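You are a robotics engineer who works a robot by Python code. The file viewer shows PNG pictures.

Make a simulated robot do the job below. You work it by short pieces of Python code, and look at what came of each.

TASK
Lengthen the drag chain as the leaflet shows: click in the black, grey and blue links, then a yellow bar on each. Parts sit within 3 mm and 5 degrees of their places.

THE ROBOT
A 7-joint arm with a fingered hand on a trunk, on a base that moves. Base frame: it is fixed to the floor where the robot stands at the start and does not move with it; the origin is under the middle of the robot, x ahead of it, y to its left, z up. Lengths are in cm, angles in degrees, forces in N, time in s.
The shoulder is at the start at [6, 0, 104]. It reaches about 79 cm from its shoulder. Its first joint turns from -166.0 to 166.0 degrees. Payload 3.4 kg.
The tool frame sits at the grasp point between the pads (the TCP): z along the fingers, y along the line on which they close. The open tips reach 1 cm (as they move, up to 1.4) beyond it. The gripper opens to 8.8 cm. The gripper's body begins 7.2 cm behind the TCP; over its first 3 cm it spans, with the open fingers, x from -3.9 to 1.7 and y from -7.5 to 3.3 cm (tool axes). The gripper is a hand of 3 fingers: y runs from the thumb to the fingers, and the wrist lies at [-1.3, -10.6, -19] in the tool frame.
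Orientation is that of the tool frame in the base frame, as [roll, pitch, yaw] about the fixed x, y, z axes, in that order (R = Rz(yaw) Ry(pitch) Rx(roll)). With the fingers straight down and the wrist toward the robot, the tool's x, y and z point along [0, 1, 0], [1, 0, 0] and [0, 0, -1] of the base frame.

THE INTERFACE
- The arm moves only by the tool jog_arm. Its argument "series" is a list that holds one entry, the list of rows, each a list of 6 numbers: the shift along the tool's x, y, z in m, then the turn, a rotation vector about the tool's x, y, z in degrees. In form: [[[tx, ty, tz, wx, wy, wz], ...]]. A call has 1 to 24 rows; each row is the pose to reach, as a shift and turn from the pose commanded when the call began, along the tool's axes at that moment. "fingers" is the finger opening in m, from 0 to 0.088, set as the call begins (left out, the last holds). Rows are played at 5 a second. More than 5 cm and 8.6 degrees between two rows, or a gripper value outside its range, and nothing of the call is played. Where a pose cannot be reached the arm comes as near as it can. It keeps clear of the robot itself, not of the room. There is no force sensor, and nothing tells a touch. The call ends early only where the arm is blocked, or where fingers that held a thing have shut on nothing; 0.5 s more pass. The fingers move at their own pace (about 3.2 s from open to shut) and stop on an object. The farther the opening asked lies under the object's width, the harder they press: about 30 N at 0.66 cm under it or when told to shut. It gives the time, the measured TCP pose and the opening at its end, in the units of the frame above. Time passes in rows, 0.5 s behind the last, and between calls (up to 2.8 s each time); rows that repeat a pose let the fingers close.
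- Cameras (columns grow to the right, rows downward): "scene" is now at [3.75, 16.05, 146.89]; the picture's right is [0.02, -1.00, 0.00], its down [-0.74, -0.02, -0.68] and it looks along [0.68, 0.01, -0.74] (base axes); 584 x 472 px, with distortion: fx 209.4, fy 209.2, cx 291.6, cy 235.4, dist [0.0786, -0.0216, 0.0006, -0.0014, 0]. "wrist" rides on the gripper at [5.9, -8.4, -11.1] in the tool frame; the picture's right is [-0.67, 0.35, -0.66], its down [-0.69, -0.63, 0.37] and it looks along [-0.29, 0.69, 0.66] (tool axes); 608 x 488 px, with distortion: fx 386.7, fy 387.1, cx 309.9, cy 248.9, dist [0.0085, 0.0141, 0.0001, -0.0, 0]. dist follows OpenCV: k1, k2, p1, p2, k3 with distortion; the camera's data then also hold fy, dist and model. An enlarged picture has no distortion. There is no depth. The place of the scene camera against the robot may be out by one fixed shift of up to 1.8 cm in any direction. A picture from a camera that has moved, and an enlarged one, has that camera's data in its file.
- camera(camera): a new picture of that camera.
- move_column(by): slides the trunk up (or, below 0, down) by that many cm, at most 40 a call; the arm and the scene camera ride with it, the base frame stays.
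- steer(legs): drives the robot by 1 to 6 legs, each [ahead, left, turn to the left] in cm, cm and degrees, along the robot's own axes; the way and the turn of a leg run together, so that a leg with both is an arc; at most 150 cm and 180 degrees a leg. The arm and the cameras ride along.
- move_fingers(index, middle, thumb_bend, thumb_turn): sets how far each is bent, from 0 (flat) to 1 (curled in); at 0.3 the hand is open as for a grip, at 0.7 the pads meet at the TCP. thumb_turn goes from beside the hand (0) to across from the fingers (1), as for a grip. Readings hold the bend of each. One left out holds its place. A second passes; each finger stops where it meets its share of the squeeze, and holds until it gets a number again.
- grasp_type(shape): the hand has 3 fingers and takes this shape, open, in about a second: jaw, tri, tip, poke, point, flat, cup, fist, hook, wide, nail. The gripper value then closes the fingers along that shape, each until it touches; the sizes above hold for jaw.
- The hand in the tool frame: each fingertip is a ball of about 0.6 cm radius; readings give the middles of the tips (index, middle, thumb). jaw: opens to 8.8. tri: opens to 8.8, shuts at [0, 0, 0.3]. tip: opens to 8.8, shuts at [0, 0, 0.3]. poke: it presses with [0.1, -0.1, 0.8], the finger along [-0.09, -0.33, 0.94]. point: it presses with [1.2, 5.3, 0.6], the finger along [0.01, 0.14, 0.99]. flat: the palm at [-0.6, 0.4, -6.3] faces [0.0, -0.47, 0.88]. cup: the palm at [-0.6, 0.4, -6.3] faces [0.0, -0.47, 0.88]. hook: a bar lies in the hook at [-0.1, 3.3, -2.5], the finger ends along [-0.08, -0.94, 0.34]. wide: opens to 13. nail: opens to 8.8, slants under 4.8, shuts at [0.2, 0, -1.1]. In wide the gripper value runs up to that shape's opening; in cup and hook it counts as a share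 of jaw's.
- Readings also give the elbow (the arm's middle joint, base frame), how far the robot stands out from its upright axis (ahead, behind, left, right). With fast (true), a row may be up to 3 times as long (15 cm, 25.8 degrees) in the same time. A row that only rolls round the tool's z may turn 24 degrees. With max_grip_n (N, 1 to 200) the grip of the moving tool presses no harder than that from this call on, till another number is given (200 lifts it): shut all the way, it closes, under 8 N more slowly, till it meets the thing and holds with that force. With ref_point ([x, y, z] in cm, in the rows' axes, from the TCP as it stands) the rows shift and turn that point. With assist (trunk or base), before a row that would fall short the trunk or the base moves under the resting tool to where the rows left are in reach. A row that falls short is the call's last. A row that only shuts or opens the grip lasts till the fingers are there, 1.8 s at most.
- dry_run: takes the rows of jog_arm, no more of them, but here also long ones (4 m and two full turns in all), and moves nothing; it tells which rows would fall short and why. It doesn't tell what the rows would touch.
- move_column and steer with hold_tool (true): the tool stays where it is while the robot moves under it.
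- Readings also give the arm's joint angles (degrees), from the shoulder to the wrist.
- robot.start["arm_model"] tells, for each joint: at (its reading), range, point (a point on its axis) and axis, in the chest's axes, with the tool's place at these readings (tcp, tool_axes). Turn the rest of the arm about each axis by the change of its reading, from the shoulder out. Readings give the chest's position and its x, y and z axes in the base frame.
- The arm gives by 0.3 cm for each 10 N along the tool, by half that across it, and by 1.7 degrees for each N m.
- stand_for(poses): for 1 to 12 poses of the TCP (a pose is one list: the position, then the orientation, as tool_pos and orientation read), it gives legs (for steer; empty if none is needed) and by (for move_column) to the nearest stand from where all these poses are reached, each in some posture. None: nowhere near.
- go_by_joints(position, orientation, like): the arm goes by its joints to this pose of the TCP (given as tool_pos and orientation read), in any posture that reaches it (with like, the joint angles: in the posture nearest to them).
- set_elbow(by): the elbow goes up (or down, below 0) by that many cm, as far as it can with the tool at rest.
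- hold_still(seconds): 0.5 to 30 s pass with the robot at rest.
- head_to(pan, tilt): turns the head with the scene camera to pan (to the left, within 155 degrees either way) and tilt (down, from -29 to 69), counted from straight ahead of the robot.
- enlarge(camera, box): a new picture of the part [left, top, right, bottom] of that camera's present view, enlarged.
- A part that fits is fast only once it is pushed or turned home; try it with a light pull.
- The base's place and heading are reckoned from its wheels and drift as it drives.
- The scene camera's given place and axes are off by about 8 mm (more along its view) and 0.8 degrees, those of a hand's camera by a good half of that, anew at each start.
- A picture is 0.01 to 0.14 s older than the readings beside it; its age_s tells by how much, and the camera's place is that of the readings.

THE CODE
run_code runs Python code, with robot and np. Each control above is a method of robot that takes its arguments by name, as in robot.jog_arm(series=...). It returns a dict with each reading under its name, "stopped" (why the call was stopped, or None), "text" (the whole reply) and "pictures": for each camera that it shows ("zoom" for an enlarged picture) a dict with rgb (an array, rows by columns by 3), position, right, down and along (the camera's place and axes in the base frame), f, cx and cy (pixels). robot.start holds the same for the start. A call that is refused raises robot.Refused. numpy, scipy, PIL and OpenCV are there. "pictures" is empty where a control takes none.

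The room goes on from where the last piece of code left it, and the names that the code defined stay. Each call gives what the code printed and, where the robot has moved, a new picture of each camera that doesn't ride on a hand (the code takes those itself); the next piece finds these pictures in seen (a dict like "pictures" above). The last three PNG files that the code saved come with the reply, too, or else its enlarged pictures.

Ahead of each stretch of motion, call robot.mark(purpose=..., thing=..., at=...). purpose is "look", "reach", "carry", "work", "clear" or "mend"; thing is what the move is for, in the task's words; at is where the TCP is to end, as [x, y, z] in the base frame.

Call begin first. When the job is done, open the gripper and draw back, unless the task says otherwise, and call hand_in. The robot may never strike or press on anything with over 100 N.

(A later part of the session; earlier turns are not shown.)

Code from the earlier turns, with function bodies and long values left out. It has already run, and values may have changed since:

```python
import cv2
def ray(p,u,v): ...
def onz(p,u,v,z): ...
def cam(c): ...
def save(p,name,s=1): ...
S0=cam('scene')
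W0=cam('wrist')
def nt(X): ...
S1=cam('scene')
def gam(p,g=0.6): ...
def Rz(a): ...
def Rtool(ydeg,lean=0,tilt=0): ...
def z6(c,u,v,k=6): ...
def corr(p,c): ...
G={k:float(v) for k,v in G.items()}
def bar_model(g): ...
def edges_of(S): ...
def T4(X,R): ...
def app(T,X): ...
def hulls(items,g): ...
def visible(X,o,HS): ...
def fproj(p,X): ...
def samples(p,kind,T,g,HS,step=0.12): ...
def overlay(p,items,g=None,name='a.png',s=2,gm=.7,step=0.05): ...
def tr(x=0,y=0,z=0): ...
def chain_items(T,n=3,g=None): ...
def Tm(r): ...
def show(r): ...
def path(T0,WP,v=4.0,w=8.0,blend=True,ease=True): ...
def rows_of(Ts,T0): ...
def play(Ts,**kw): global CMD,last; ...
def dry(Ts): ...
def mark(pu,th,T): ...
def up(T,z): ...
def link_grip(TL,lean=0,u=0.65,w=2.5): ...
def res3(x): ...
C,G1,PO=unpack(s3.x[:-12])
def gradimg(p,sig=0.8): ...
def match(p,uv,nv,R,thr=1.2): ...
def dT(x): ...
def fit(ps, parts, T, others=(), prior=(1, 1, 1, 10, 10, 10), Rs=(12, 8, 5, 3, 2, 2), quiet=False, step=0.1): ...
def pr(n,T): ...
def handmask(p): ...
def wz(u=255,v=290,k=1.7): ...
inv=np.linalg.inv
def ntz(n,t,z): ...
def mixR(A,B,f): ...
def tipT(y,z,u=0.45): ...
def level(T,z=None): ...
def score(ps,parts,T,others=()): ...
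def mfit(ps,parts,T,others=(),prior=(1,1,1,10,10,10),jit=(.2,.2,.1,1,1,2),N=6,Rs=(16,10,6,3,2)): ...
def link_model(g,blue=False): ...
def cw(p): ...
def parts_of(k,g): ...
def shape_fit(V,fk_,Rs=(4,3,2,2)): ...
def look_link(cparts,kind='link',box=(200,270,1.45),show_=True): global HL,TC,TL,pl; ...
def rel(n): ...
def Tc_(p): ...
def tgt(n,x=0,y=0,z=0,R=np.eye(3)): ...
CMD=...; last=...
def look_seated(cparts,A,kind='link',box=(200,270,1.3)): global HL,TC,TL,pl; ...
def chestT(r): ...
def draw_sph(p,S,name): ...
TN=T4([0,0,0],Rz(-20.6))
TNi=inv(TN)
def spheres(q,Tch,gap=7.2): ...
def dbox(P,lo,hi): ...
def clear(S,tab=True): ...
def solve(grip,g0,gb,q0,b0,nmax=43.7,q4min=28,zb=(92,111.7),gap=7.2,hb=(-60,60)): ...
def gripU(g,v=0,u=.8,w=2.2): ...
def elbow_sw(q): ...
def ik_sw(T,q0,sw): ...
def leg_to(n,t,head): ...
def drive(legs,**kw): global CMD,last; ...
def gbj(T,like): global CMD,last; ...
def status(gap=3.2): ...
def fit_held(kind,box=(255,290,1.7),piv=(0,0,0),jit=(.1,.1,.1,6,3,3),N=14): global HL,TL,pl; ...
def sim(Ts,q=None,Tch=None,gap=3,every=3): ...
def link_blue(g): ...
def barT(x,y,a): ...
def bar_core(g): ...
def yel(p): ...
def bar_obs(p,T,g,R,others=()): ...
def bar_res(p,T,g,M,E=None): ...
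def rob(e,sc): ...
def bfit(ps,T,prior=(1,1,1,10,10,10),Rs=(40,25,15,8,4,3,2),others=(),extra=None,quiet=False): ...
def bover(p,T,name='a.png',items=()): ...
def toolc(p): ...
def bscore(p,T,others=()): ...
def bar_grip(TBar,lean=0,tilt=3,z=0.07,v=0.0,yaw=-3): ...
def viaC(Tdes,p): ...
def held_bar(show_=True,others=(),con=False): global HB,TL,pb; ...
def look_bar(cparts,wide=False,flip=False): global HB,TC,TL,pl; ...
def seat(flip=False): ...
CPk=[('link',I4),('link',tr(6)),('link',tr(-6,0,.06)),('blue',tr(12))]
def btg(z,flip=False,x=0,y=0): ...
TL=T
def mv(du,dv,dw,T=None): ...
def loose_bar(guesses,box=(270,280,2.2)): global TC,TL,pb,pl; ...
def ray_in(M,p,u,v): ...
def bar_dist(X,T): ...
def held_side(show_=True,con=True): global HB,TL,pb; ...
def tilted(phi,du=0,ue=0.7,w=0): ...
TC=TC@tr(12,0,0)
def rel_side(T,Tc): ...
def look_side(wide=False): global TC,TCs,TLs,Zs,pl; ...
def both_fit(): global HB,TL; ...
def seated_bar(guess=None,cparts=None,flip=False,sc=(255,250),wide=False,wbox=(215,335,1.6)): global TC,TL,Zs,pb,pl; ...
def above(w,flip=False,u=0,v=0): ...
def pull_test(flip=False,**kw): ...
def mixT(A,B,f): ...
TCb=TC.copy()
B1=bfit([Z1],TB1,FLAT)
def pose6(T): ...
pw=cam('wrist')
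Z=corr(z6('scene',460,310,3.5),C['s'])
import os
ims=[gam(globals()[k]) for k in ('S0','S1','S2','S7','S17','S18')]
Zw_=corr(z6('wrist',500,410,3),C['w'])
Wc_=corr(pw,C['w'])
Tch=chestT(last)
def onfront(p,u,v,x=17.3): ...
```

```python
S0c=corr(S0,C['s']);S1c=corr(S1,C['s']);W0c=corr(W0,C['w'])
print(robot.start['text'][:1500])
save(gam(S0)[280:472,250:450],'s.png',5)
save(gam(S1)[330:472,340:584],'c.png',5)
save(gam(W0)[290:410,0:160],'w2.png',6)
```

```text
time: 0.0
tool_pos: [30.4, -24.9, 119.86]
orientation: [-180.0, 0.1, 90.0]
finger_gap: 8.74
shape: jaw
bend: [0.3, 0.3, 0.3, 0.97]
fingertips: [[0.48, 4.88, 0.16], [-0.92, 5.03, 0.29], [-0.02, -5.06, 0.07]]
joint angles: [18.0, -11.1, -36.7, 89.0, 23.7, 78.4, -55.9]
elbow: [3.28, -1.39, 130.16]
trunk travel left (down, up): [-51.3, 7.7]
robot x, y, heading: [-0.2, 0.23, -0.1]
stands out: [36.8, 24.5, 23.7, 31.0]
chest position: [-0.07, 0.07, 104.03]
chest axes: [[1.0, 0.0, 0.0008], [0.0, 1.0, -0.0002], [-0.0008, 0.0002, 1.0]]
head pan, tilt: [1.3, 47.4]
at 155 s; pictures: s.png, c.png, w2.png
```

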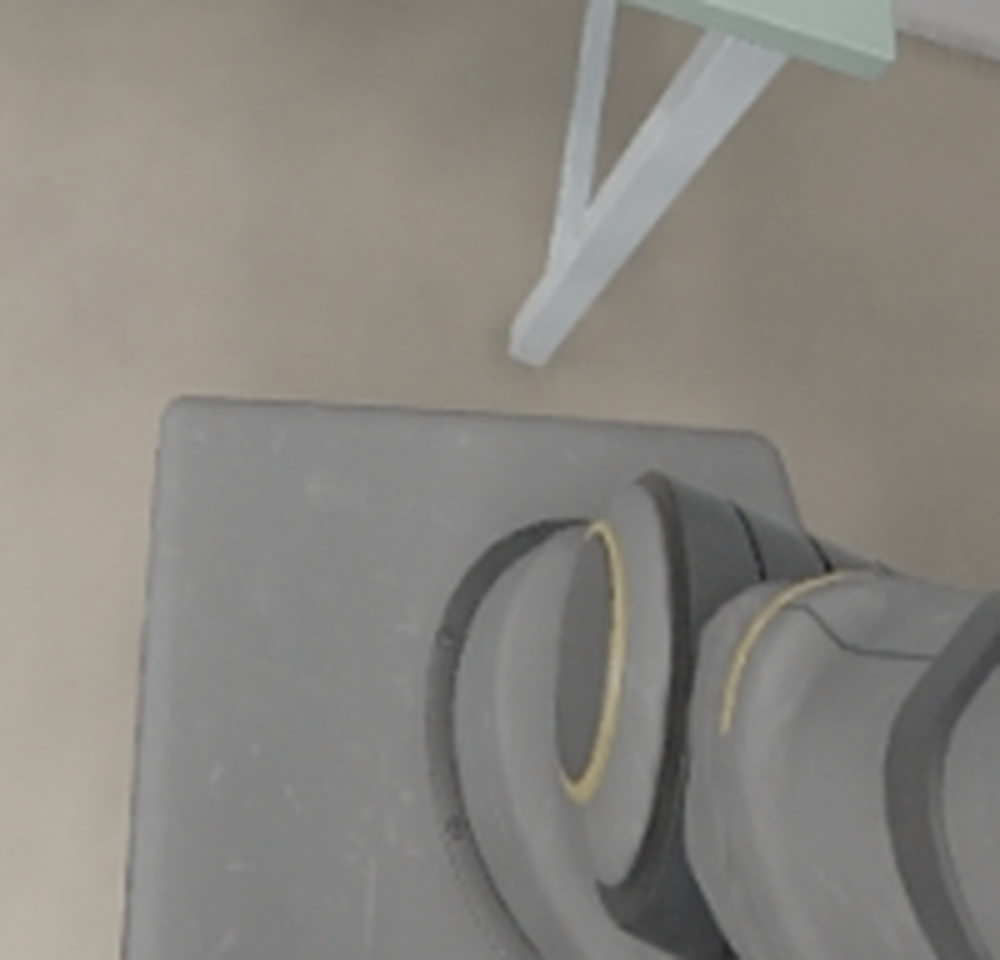

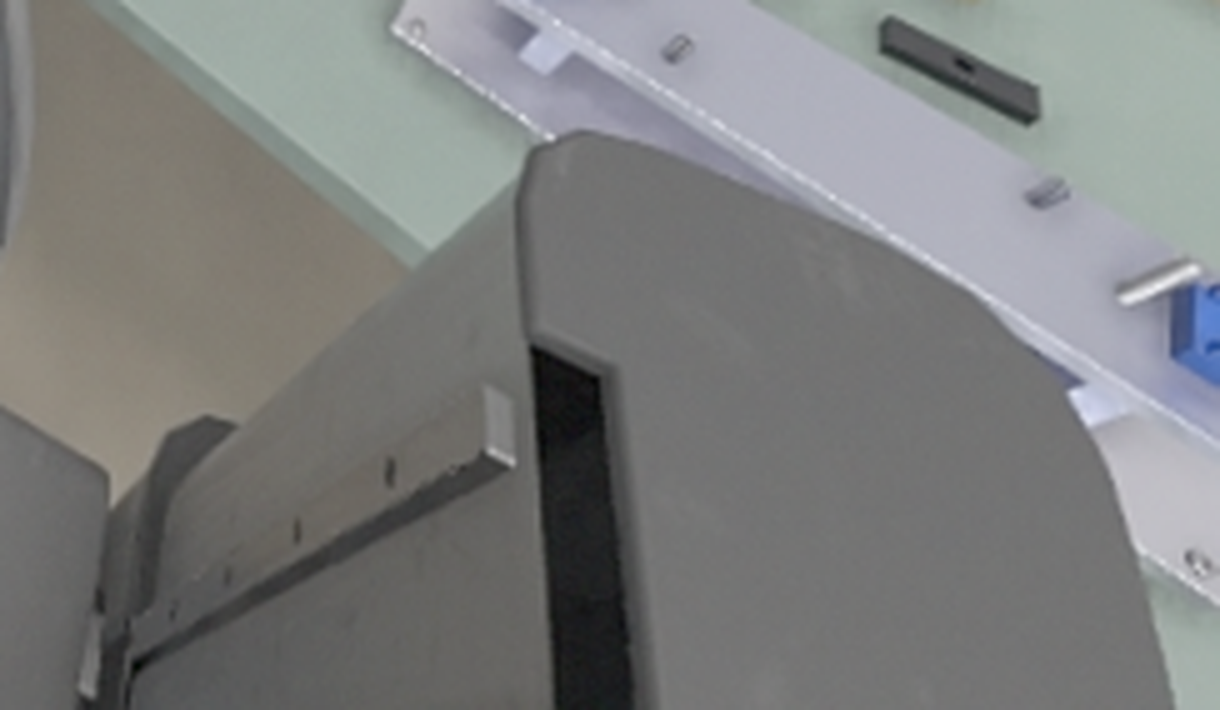

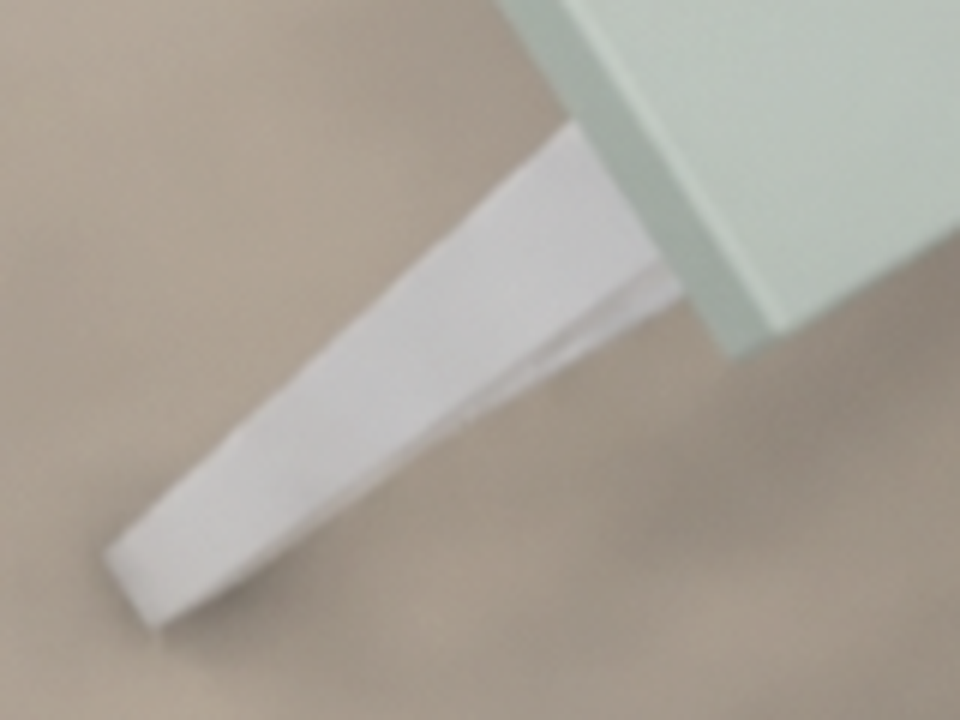

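```python
f0=lambda u,v:(u/5+250-.4,v/5+280-.4);f1=lambda u,v:(u/5+340-.4,v/5+330-.4)
for z in (88.7,):
    print('shelf',[onz(S0c,*f0(*uv),z).round(1).tolist() for uv in ((165,395),(775,432),(800,525),(125,950))])
    print('shelf S1',[onz(S1c,*f1(*uv),z).round(1).tolist() for uv in ((0,408),(108,472),(100,600),(80,700),(135,665))])
print('leg',[nt(onz(S0c,*f0(*uv),0)).round(1).tolist() for uv in ((510,355),(540,367),(513,322))])
print('leg w',[nt(onz(W0c,u/6-.4,v/6+290-.4,0)).round(1).tolist() for u,v in ((103,557),(155,630))],'corner',nt(onz(W0c,778/6-.4,335/6+290-.4,85.3)),nt(onz(S0c,*f0(895,55),85.3)))
print(S1c['position'])
for z in (100,110,120):
    print(z,[onz(S1c,*f1(*uv),z).round(1).tolist() for uv in ((515,462),(520,190),(580,130),(970,290),(1110,480),(555,700))])
print('base part',[onz(S1c,*f1(205,415),z).round(1).tolist() for z in (20,30,40,60)])
for z in (20,30,40):
    print(z,[app(inv(Tch),onz(Zw_,u/2,v/2,z)[None])[0].round(1).tolist() for u,v in ((88,672),(443,650),(62,832),(437,828),(435,960))])
```

```text
shelf [[17.5, 18.7, 88.7], [17.4, -9.5, 88.7], [14.0, -9.4, 88.7], [0.7, 19.0, 88.7]]
shelf S1 [[-5.4, -9.6, 88.7], [-9.9, -9.6, 88.7], [-10.3, -5.9, 88.7], [-10.1, -3.0, 88.7], [-11.8, -4.8, 88.7]]
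leg [[49.3, -3.3, 0.0], [49.5, -6.9, 0.0], [53.2, -2.9, 0.0]]
leg w [[48.7, -3.4, 0.0], [48.9, -7.3, 0.0]] corner [ 44.87 -10.36  85.3 ] [ 45.57 -10.1   85.3 ]
[ -1.12   6.22 146.98]
100 [[-20.2, -12.9, 100.0], [-21.0, -22.1, 100.0], [-23.3, -25.7, 100.0], [-35.3, -25.8, 100.0], [-37.8, -21.0, 100.0], [-20.8, -7.4, 100.0]]
110 [[-16.1, -8.8, 110.0], [-16.8, -16.1, 110.0], [-18.6, -18.9, 110.0], [-28.0, -19.0, 110.0], [-30.0, -15.2, 110.0], [-16.6, -4.5, 110.0]]
120 [[-12.1, -4.7, 120.0], [-12.5, -10.1, 120.0], [-13.9, -12.1, 120.0], [-20.7, -12.2, 120.0], [-22.2, -9.4, 120.0], [-12.4, -1.6, 120.0]]
base part [[-27.5, -36.2, 20.0], [-25.4, -32.9, 30.0], [-23.3, -29.5, 40.0], [-19.2, -22.8, 60.0]]
20 [[-47.7, -30.5, -84.2], [-79.7, -48.3, -84.2], [-47.4, -22.3, -84.2], [-79.7, -37.6, -84.2], [-79.9, -30.5, -84.2]]
30 [[-35.7, -23.9, -74.2], [-63.8, -39.4, -74.2], [-35.4, -16.6, -74.2], [-63.8, -30.1, -74.2], [-64.0, -23.8, -74.2]]
40 [[-23.7, -17.2, -64.2], [-47.9, -30.6, -64.2], [-23.5, -11.0, -64.2], [-47.9, -22.5, -64.2], [-48.0, -17.2, -64.2]]
at 155 s; pictures: none, as the robot has not moved
```

```python
Tg=bar_grip(B1)
def WP(n,t,z,y,lean=0,tilt=0): return TN@T4([n,t,z],Rtool(y,lean,-tilt))
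Ts=path(CMD,[up(CMD,2.2),WP(57,26,96,-40),WP(62,11,95,15,0,2),up(Tg,5)@tr(0,-1,0),up(Tg,2.4)],v=[1.2,4,4,4,2],w=8.2)
dry(Ts);q1=sim(Ts,every=2)
TCk=TC@tr(-12,0,0)
Tpk=bar_grip(level(TCk)@T4([0,0,G['H']],Rz(180)))
Ts2=path(Tg,[up(Tg,3),WP(62,12,94,58,0,3),WP(57,28,95,75,0,3),up(Tpk,3.5),up(Tpk,1.6)],v=[1.2,4,4,4,1.5],w=8)
print();sim(Ts2,q1,every=2);
```

```text
22 every row is in reach
fingertips at the last pose, as now bent (base frame): [[77.4, -16.6, 88.5], [78.0, -17.9, 88.5], [75.5, -18.1, 88.5]]
0 [-71.  48. -52.  86.   3.  79. 115.] 0.0 -0.1 27 3
2 [-74.  43. -54.  90.  -1.  76. 111.] 0.0 1.9 27 3
4 [-80.  33. -58. 104. -11.  63. 103.] 0.0 4.5 27 3
6 [-86.  20. -64. 116. -24.  51.  96.] 0.0 7.8 27 3
8 [-91.   1. -69. 125. -46.  45.  93.] 0.0 11.1 25 0
10 [-84. -12. -71. 130. -61.  37.  82.] 0.0 9.8 25 0
12 [-84. -25. -81. 130. -67.  29.  59.] 0.0 8.6 25 0
14 [-85. -45. -87. 123. -67.  32.  28.] 0.0 9.0 25 0
16 [-95. -63. -91. 107. -63.  42.  -2.] 0.0 7.4 23 0
18 [-114.  -77.  -92.   78.  -58.   55.  -30.] 0.0 6.1 23 0
20 [-129.  -84.  -92.   54.  -55.   63.  -48.] 0.0 6.4 27 6
21 [-130.  -84.  -94.   54.  -54.   61.  -49.] 0.0 5.6 27 6

0 [-130.  -84.  -98.   54.  -51.   59.  -51.] 0.0 3.7 27 6
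2 [-128.  -82.  -97.   57.  -50.   60.  -49.] 0.0 6.0 27 6
4 [-114.  -77.  -94.   78.  -49.   59.  -47.] 0.0 4.5 23 0
6 [-100.  -75.  -88.   96.  -47.   60.  -47.] 0.0 7.0 24 0
8 [-98. -74. -85. 107. -46.  59. -45.] 0.0 8.0 26 0
10 [-104.  -72.  -83.  113.  -45.   56.  -41.] 0.0 10.4 26 0
12 [-115.  -69.  -85.  113.  -46.   52.  -36.] 0.0 4.8 25 3
14 [-130.  -67.  -89.  108.  -48.   49.  -32.] 0.0 2.8 27 3
16 [-145.  -68.  -93.   99.  -49.   48.  -30.] 0.0 2.1 27 3
18 [-148.  -69.  -95.   98.  -51.   46.  -30.] 0.0 0.4 27 3
at 155 s; pictures: scene
```

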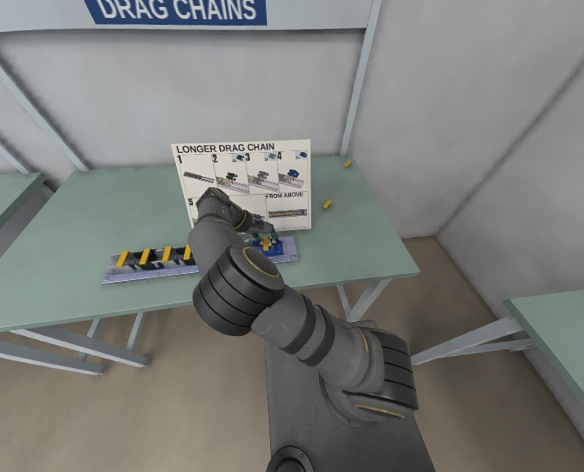

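```python
mark('clear','yellow bar',up(CMD,2.2))
T0=up(CMD,-0.2)
play([T0,T0],fingers=0.032,max_grip_n=200)
Ts=path(CMD,[up(CMD,2.4),WP(57,26,96,-40),WP(63,11,95,15,0,2),up(Tg,5)@tr(0,-1,0),up(Tg,2.2)],v=[1.2,4,4,4,2],w=8.2)
mark('reach','yellow bar',Tg)
play(Ts);status()
pb=wz(235,290,2.2)
save(cam('wrist')['rgb'],'w.png',2)
B1w=bfit([pb],B1,(2,2,.05,.3,.3,10));pr('b1',TNi@B1w);bover(pb,B1w)
```

```text
t 155.9 pos [67.34, 13.48, 90.28] ori [179.5, -0.1, -21.7] gap 2.18 stopped None 
 q [-70.4, 48.9, -51.5, 85.2, 3.3, 78.4, 115.4] tips [[0.53, 1.97, 0.38], [-0.91, 1.94, 0.39], [0.0, -1.77, 0.26]] elbow [40.59, 25.92, 119.55]
 err base [ 0.09  0.1  -0.04] rot(tool) [ 0.02 -0.21 -0.01]
t 160.9 pos [76.44, -17.69, 88.43] ori [176.9, -0.2, 114.9] gap 2.91 stopped None 
 q [-131.3, -78.0, -105.9, 53.6, -39.6, 57.1, -53.0] tips [[0.5, 2.25, 0.45], [-0.89, 2.12, 0.42], [0.08, -2.17, 0.31]] elbow [37.52, -11.42, 108.78]
 err base [ 0.11 -0.02 -0.23] rot(tool) [-0.1   0.19  0.13]
swivel -70.0 clear 7.1 25 1 tcp [77.78 10.34 88.43]
bfit d [-0.13  0.02 -0.03 -0.03  0.07 -0.51] n 158 / 246 med 0.18 sd [0.03 0.01 0.04 0.29 0.28 0.28]
b1 [77.59 10.12 86.05] [-0.03  0.07 48.11]
at 161 s; pictures: scene, w.png, a.png
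```

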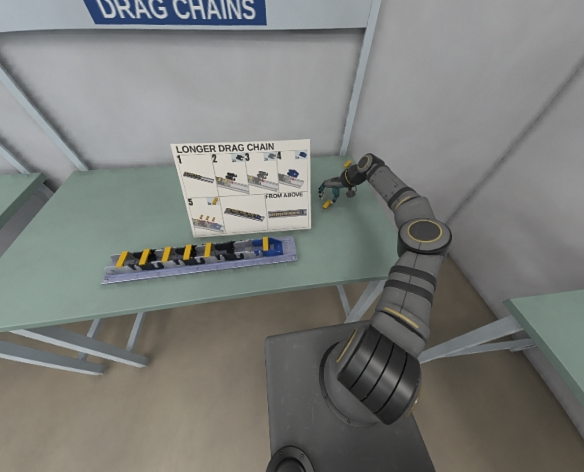

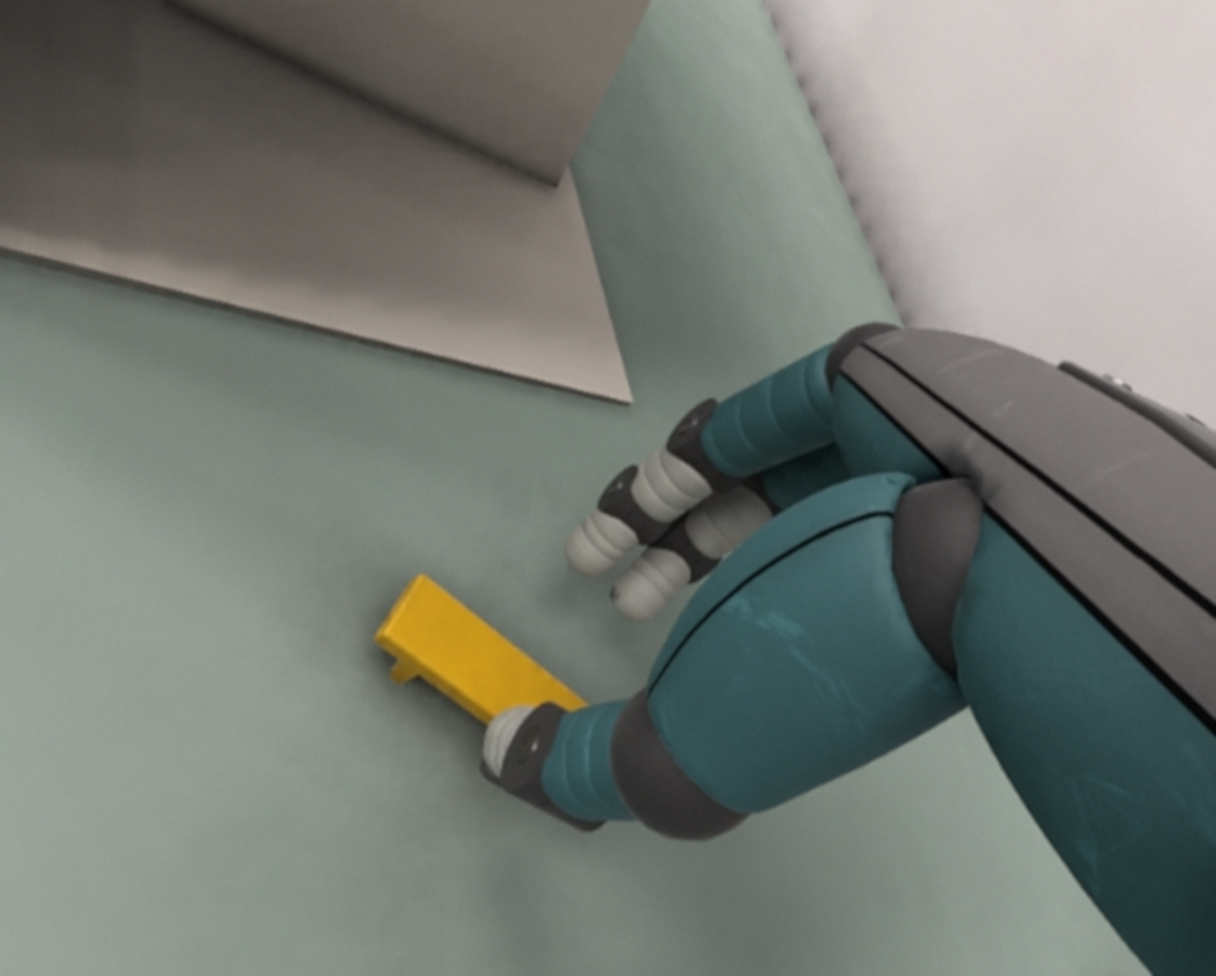

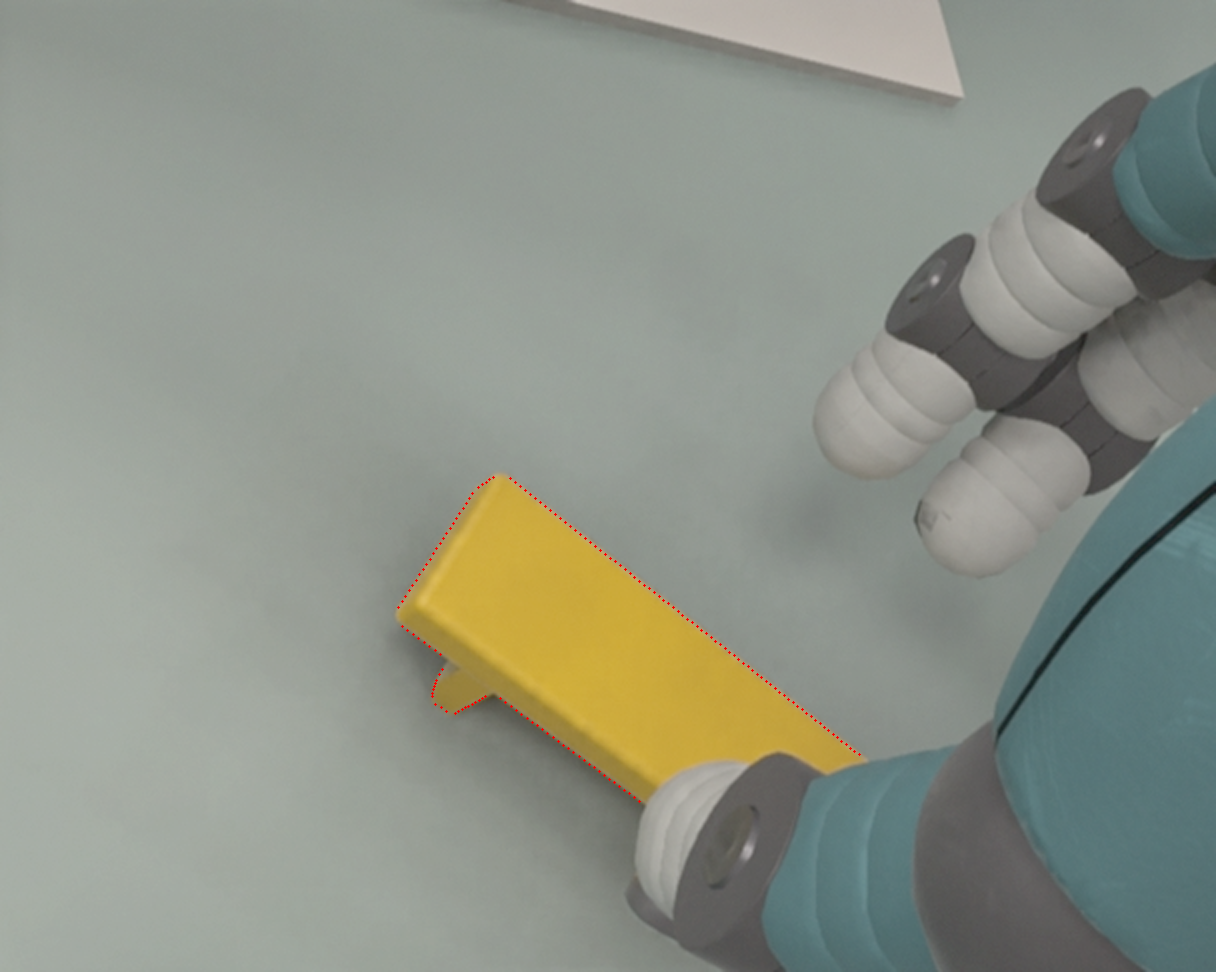

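```python
Z1=corr(z6('scene',327,200),C['s'])
B1j=bfit([pb,Z1],B1w,(2,2,1,.3,.3,10),Rs=(8,4,3,2));pr('b1',TNi@B1j)
B1m=mixT(B1w,B1j,.5)
Tn=viaC(bar_grip(B1m),pb)
play(path(CMD,[Tn],v=0.9))
pb=wz(255,290,2.4);Z1=corr(z6('scene',327,200),C['s'])
B1w=bfit([pb],B1m,(2,2,.05,.3,.3,10));B1j=bfit([pb,Z1],B1w,(2,2,1,.3,.3,10),Rs=(8,4,3,2));B1f=bfit([pb],B1w,(2,2,2,.3,.3,10),Rs=(8,4,3,2))
for B in (B1w,B1j,B1f): pr('b',TNi@B);print(app(inv(B)@toolc(pb),np.array(last['fingertips'])).round(2).tolist())
bover(pb,B1j)
def tips_on(Z,Tt,box,k=5):
    im=cv2.resize(gam(Z)[box[1]:box[3],box[0]:box[2]],None,fx=k,fy=k,interpolation=cv2.INTER_CUBIC).copy()
    for x in app(Tt,np.array(last['fingertips'])):
        uv=(fproj(Z,x[None])[0]-box[:2]+.5)*k;cv2.circle(im,tuple(uv.round().astype(int)),int(0.57*Z['f']/np.linalg.norm(x-Z['position'])*k),(255,0,0),1)
    save(im,'c.png')
tips_on(Z1,toolc(pb),np.array([190,150,400,330]))
```

```text
bfit d [ 0.06 -0.02 -0.09 -0.07 -0.03  0.09] n 255 / 387 med 0.3 sd [0.03 0.01 0.05 0.29 0.29 0.27]
b1 [77.65 10.15 85.96] [-0.11  0.04 48.2 ]
t 162.3 pos [76.21, -17.78, 86.67] ori [176.9, -0.2, 114.9] gap 2.91 stopped None 
 q [-131.9, -75.6, -113.8, 55.1, -30.8, 53.2, -57.0] tips [[0.5, 2.25, 0.45], [-0.89, 2.12, 0.42], [0.08, -2.17, 0.31]] elbow [37.71, -11.37, 109.21]
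 err base [ 0.18 -0.07  0.02] rot(tool) [-0.15  0.48 -0.23]
bfit d [-0.12  0.06  0.06  0.01 -0.06 -0.01] n 169 / 248 med 0.18 sd [0.03 0.01 0.04 0.29 0.28 0.28]
bfit d [-0.03  0.01  0.04 -0.08  0.03 -0.06] n 190 / 389 med 0.38 sd [0.03 0.01 0.04 0.28 0.28 0.27]
bfit d [-0.04  0.01  0.05 -0.01  0.06 -0.06] n 168 / 248 med 0.11 sd [0.03 0.01 0.05 0.29 0.28 0.28]
b [77.49 10.08 86.06] [-0.06 -0.01 48.14]
[[2.36, 0.53, 0.32], [2.16, -0.86, 0.34], [-2.08, 0.31, 0.23]]
b [77.46 10.07 86.11] [-0.14  0.02 48.08]
[[2.39, 0.52, 0.28], [2.2, -0.86, 0.29], [-2.05, 0.3, 0.18]]
b [77.46 10.06 86.11] [-0.07  0.05 48.08]
[[2.4, 0.51, 0.27], [2.2, -0.87, 0.29], [-2.04, 0.3, 0.17]]
at 162 s; pictures: scene, a.png, c.png
```

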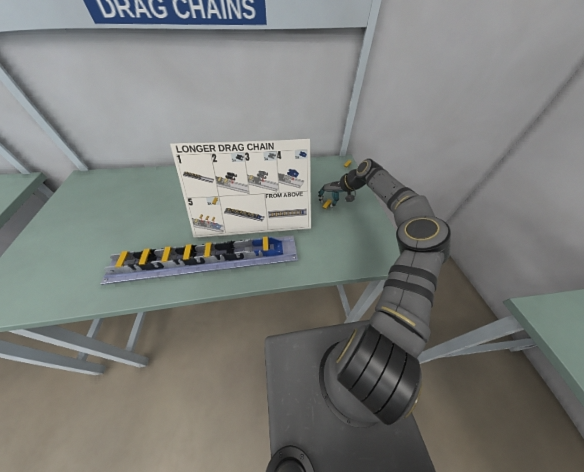

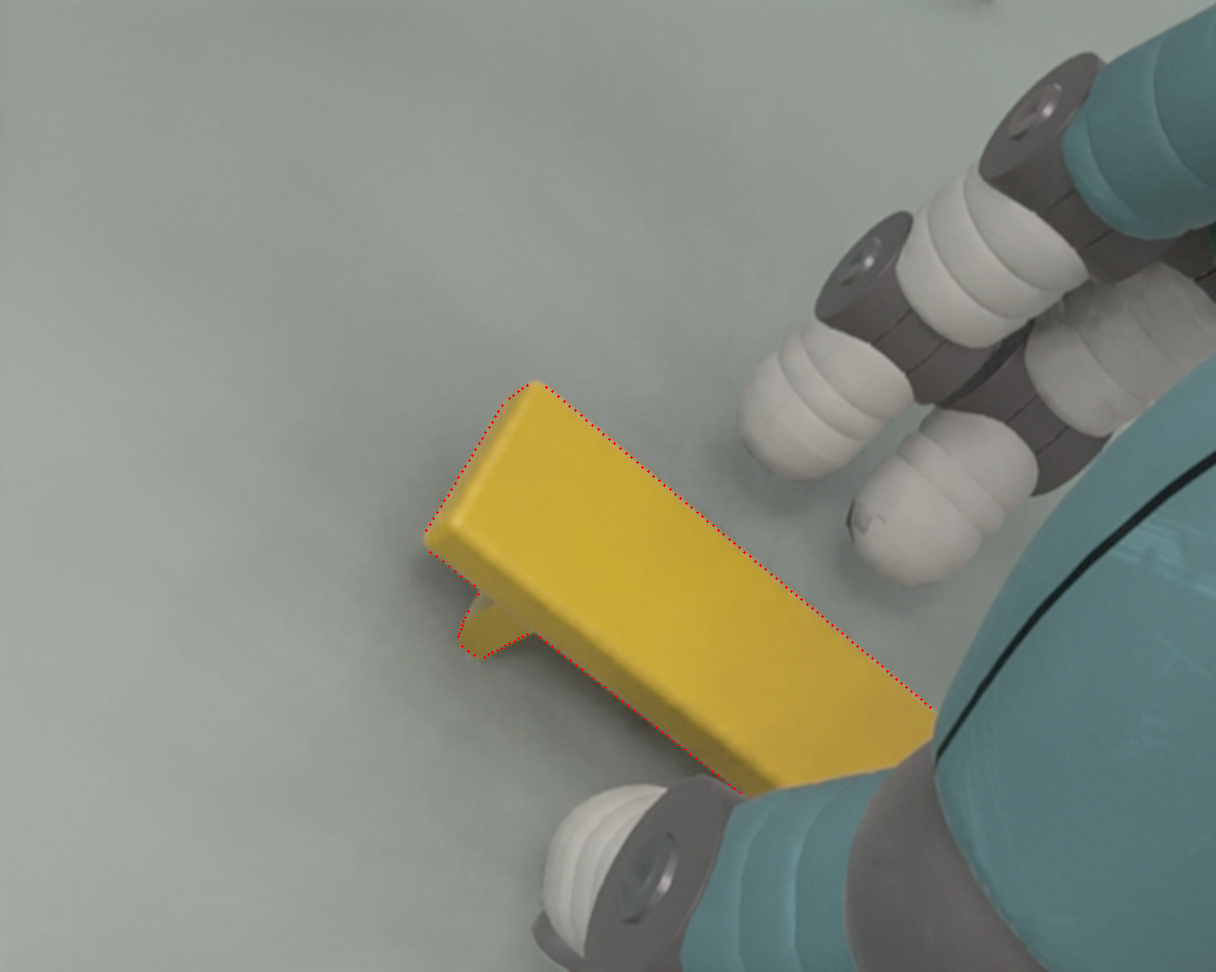

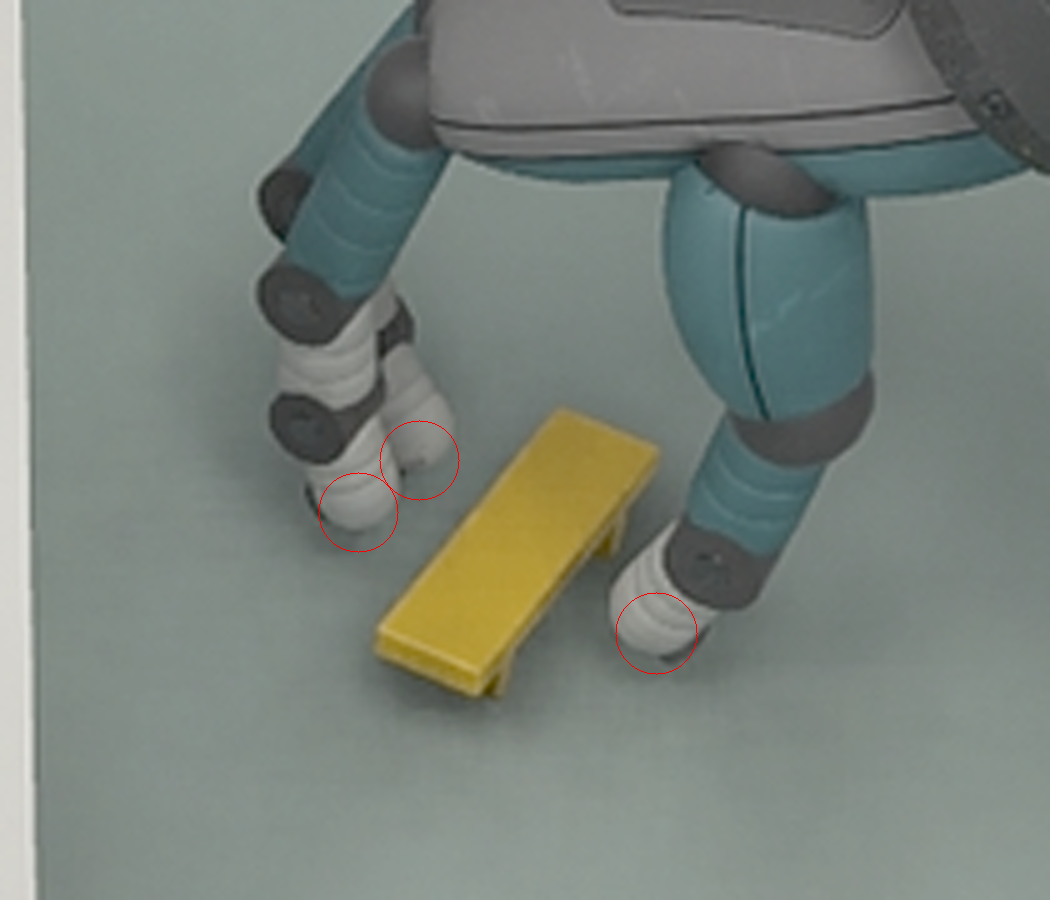

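```python
Tn=viaC(bar_grip(B1f),pb);pr('corr',inv(CMD)@Tn)
Tn=tr(*(B1f[:3,:3]@[-0.12,0,-0.24]))@CMD
play([Tn]);play([CMD],fingers=0.0,max_grip_n=5)
HB=inv(bar_grip(np.eye(4)))
held_bar(con=True);pr('bar',TNi@TL)
Z1=corr(z6('scene',327,200),C['s']);tips_on(Z1,toolc(pb),np.array([190,150,400,330]))
```

```text
corr [-0.02 -0.05  0.22] [ 0.08 -0.3   0.37]
t 162.8 pos [76.19, -17.62, 86.48] ori [176.9, -0.2, 114.9] gap 2.91 stopped None 
 q [-131.9, -75.9, -113.9, 55.0, -30.9, 53.2, -57.2] tips [[0.5, 2.25, 0.45], [-0.89, 2.12, 0.42], [0.08, -2.17, 0.31]] elbow [37.84, -11.24, 109.19]
 err base [0.26 0.15 0.07] rot(tool) [-0.15  0.48 -0.23]
t 164.1 pos [76.18, -17.62, 86.48] ori [176.9, -0.2, 114.9] gap 0.81 stopped None 
 q [-131.9, -75.9, -113.9, 55.0, -30.9, 53.2, -57.2] tips [[0.5, 0.86, 0.43], [-1.0, 1.01, 0.47], [0.04, -1.43, 0.32]] elbow [37.84, -11.24, 109.19]
 err base [0.25 0.15 0.07] rot(tool) [-0.15  0.48 -0.23]
bfit d [-0.19  0.03  0.08 -0.26  0.53 -0.97] n 130 / 250 med 0.18 sd [0.03 0.02 0.04 0.8  0.65 0.63]
tool in bar [0.26 0.07 0.3 ] [176.48  -0.28  87.98]
[[1.16, 0.54, -0.07], [1.26, -0.97, -0.11], [-1.15, 0.16, -0.11]]
bar [77.38 10.02 86.09] [-0.05  0.47 47.47]
at 164 s; pictures: scene, a.png, c.png
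```

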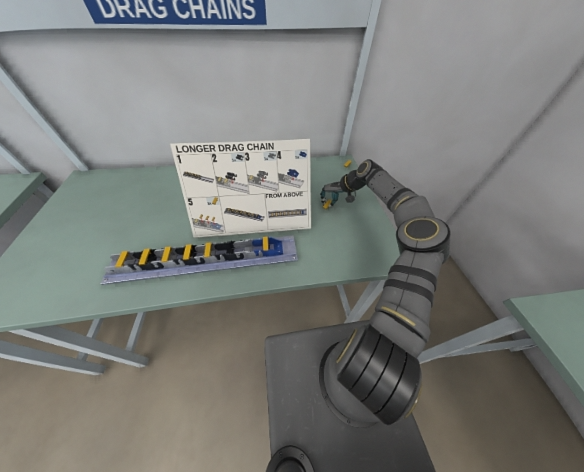

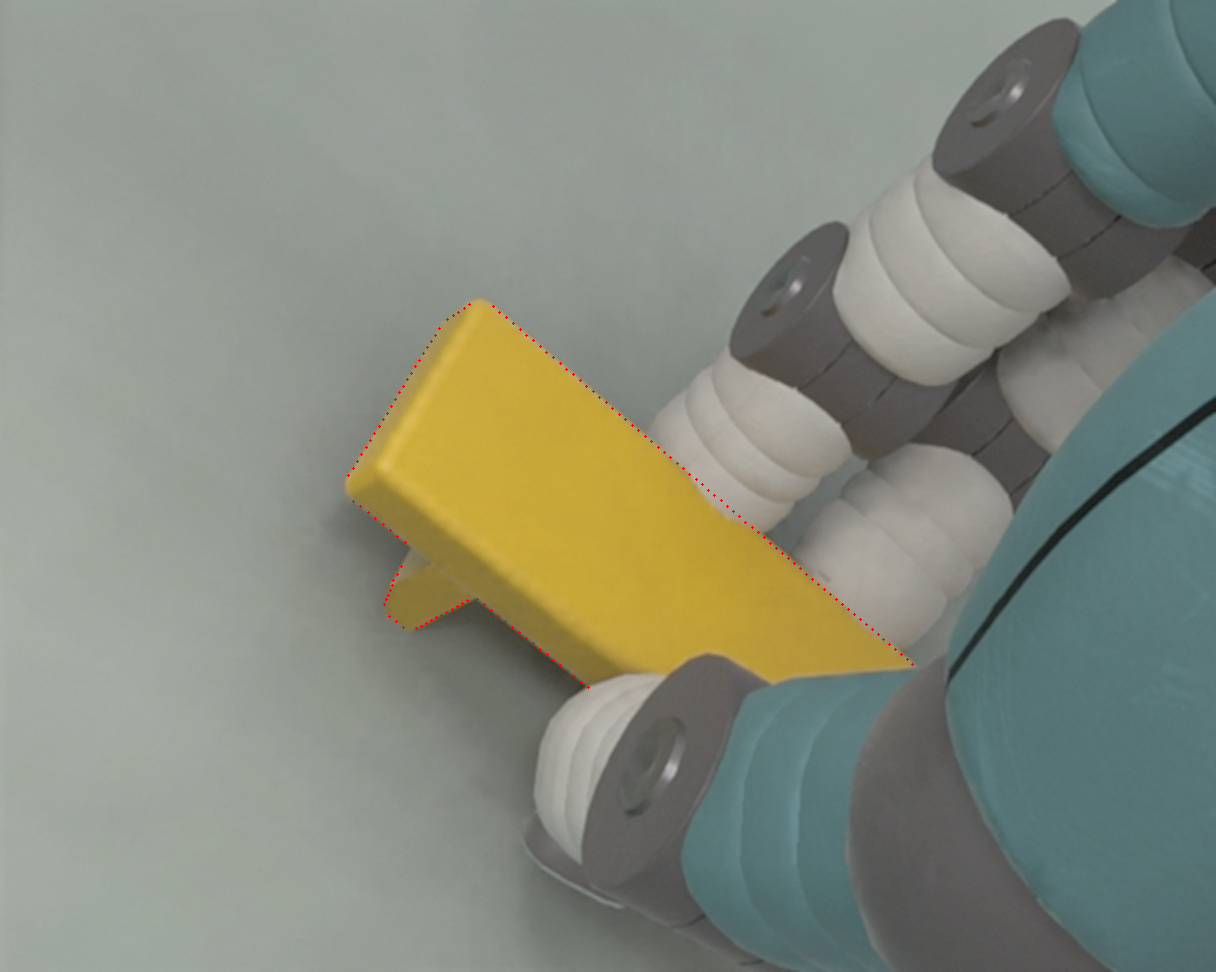

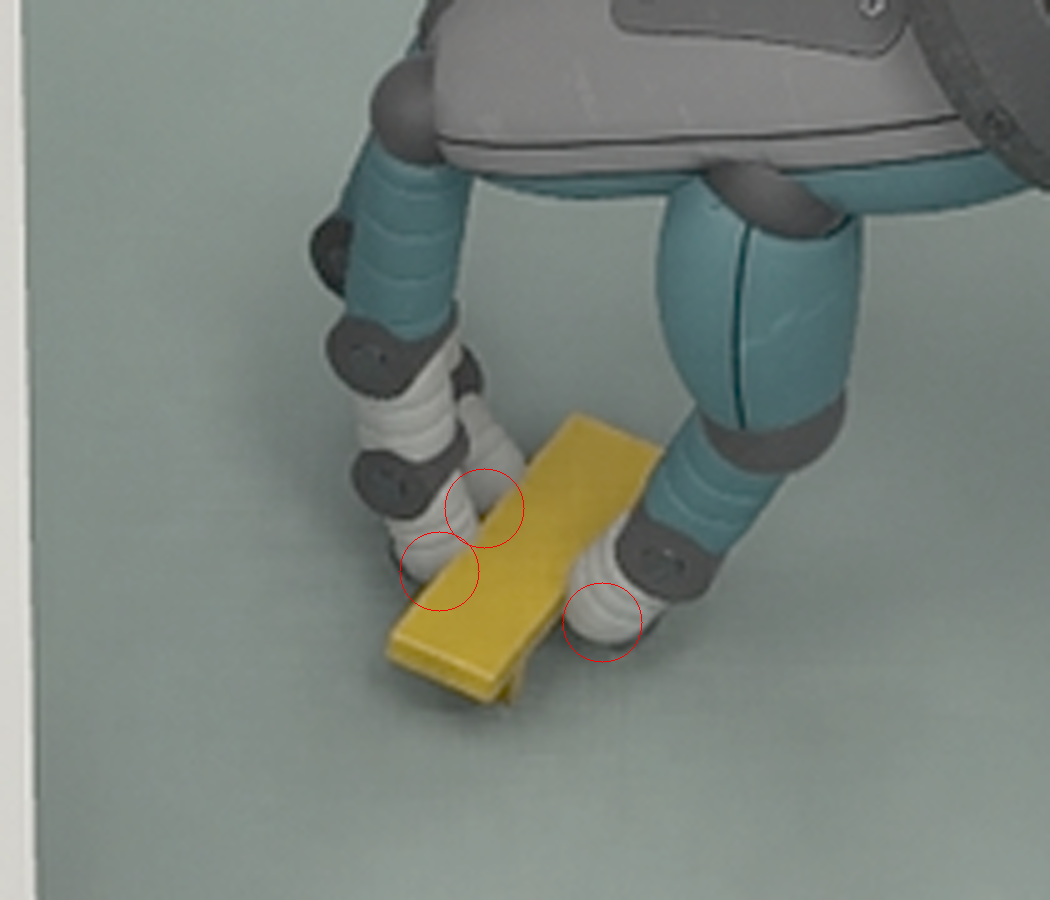

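```python
TC=level(TCb)@tr(-12,0,0);TC[2,3]=86.1
Tpk=seat(True)@inv(HB)
T1=up(CMD,1.5)
Ts=[up(CMD,.3),up(CMD,.8),T1]+path(T1,[up(CMD,3.2)@tr(1,-1,0),WP(62,12,92.5,58,0,3),WP(57.5,28,93.5,75,0,3),up(Tpk,3.2)@tr(0,-3,0),up(Tpk,1.7)],v=[1.4,3.5,3.5,3.5,1.6],w=7)
dry(Ts);sim(Ts,gap=1.2,every=3)
mark('carry','yellow bar',Tpk)
play(Ts);status(1.2)
save(cam('wrist')['rgb'],'w.png',2)
D=look_bar(CPk,True,True)
```

```text
22 every row is in reach
fingertips at the last pose, as now bent (base frame): [[71.6, 26.1, 91.4], [73.0, 25.6, 91.4], [71.1, 23.7, 91.3]]
0 [-131.  -75. -114.   57.  -31.   52.  -57.] 0.0 3.5 27 6
3 [-130.  -73. -113.   59.  -31.   53.  -55.] 0.0 5.2 27 6
6 [-113.  -65. -107.   83.  -29.   50.  -57.] 0.0 5.1 23 0
9 [-98. -60. -98. 104. -27.  50. -60.] 0.0 7.5 24 0
12 [-104.  -56.  -94.  113.  -26.   47.  -56.] 0.0 9.2 26 0
15 [-120.  -54.  -96.  112.  -26.   43.  -51.] 0.0 3.3 25 3
18 [-141.  -56. -102.  102.  -28.   41.  -47.] 0.0 1.7 27 3
21 [-152.  -57. -106.   97.  -29.   39.  -44.] 0.0 0.4 27 3
t 169.1 pos [71.59, 25.2, 91.69] ori [176.2, -0.2, 156.8] gap 0.76 stopped None 
 q [-151.7, -57.9, -105.7, 96.3, -29.5, 39.7, -44.5] tips [[0.5, 0.86, 0.43], [-1.0, 1.01, 0.47], [0.04, -1.43, 0.32]] elbow [42.71, -3.32, 117.36]
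 err base [0.01 0.29 0.04] rot(tool) [-0.28 -0.07 -0.27]
swivel -55.0 clear 0.2 27 3 tcp [58.15 48.78 91.69]
bfit d [-0.02  0.02 -0.02 -0.38  0.    1.28] n 131 / 249 med 0.3 sd [0.04 0.02 0.04 0.91 0.69 0.72]
tool in bar [0.28 0.03 0.32] [176.49  -0.66  86.7 ]
[[1.2, 0.49, -0.05], [1.26, -1.02, -0.1], [-1.12, 0.16, -0.09]]
scores [0.67, 0.67, 0.67, 0.37, 0.36, 0.35, 0.34, 0.3, 0.29, 0.29, 0.29, 0.28, 0.25, 0.25, 0.24, 0.22]
fit d [-0.    0.   -0.   -0.01 -0.01  0.  ] n 1326 / 1438 med 0.38 sd [0.01 0.01 0.02 0.1  0.09 0.04]
link [71.53 24.56 86.1 ] [  -0.18   -0.35 -111.1 ]
bar rel. its place [ 0.2  -0.04  1.67] [-0.58 -0.56  1.11]
at 169 s; pictures: scene, w.png, a.png
```

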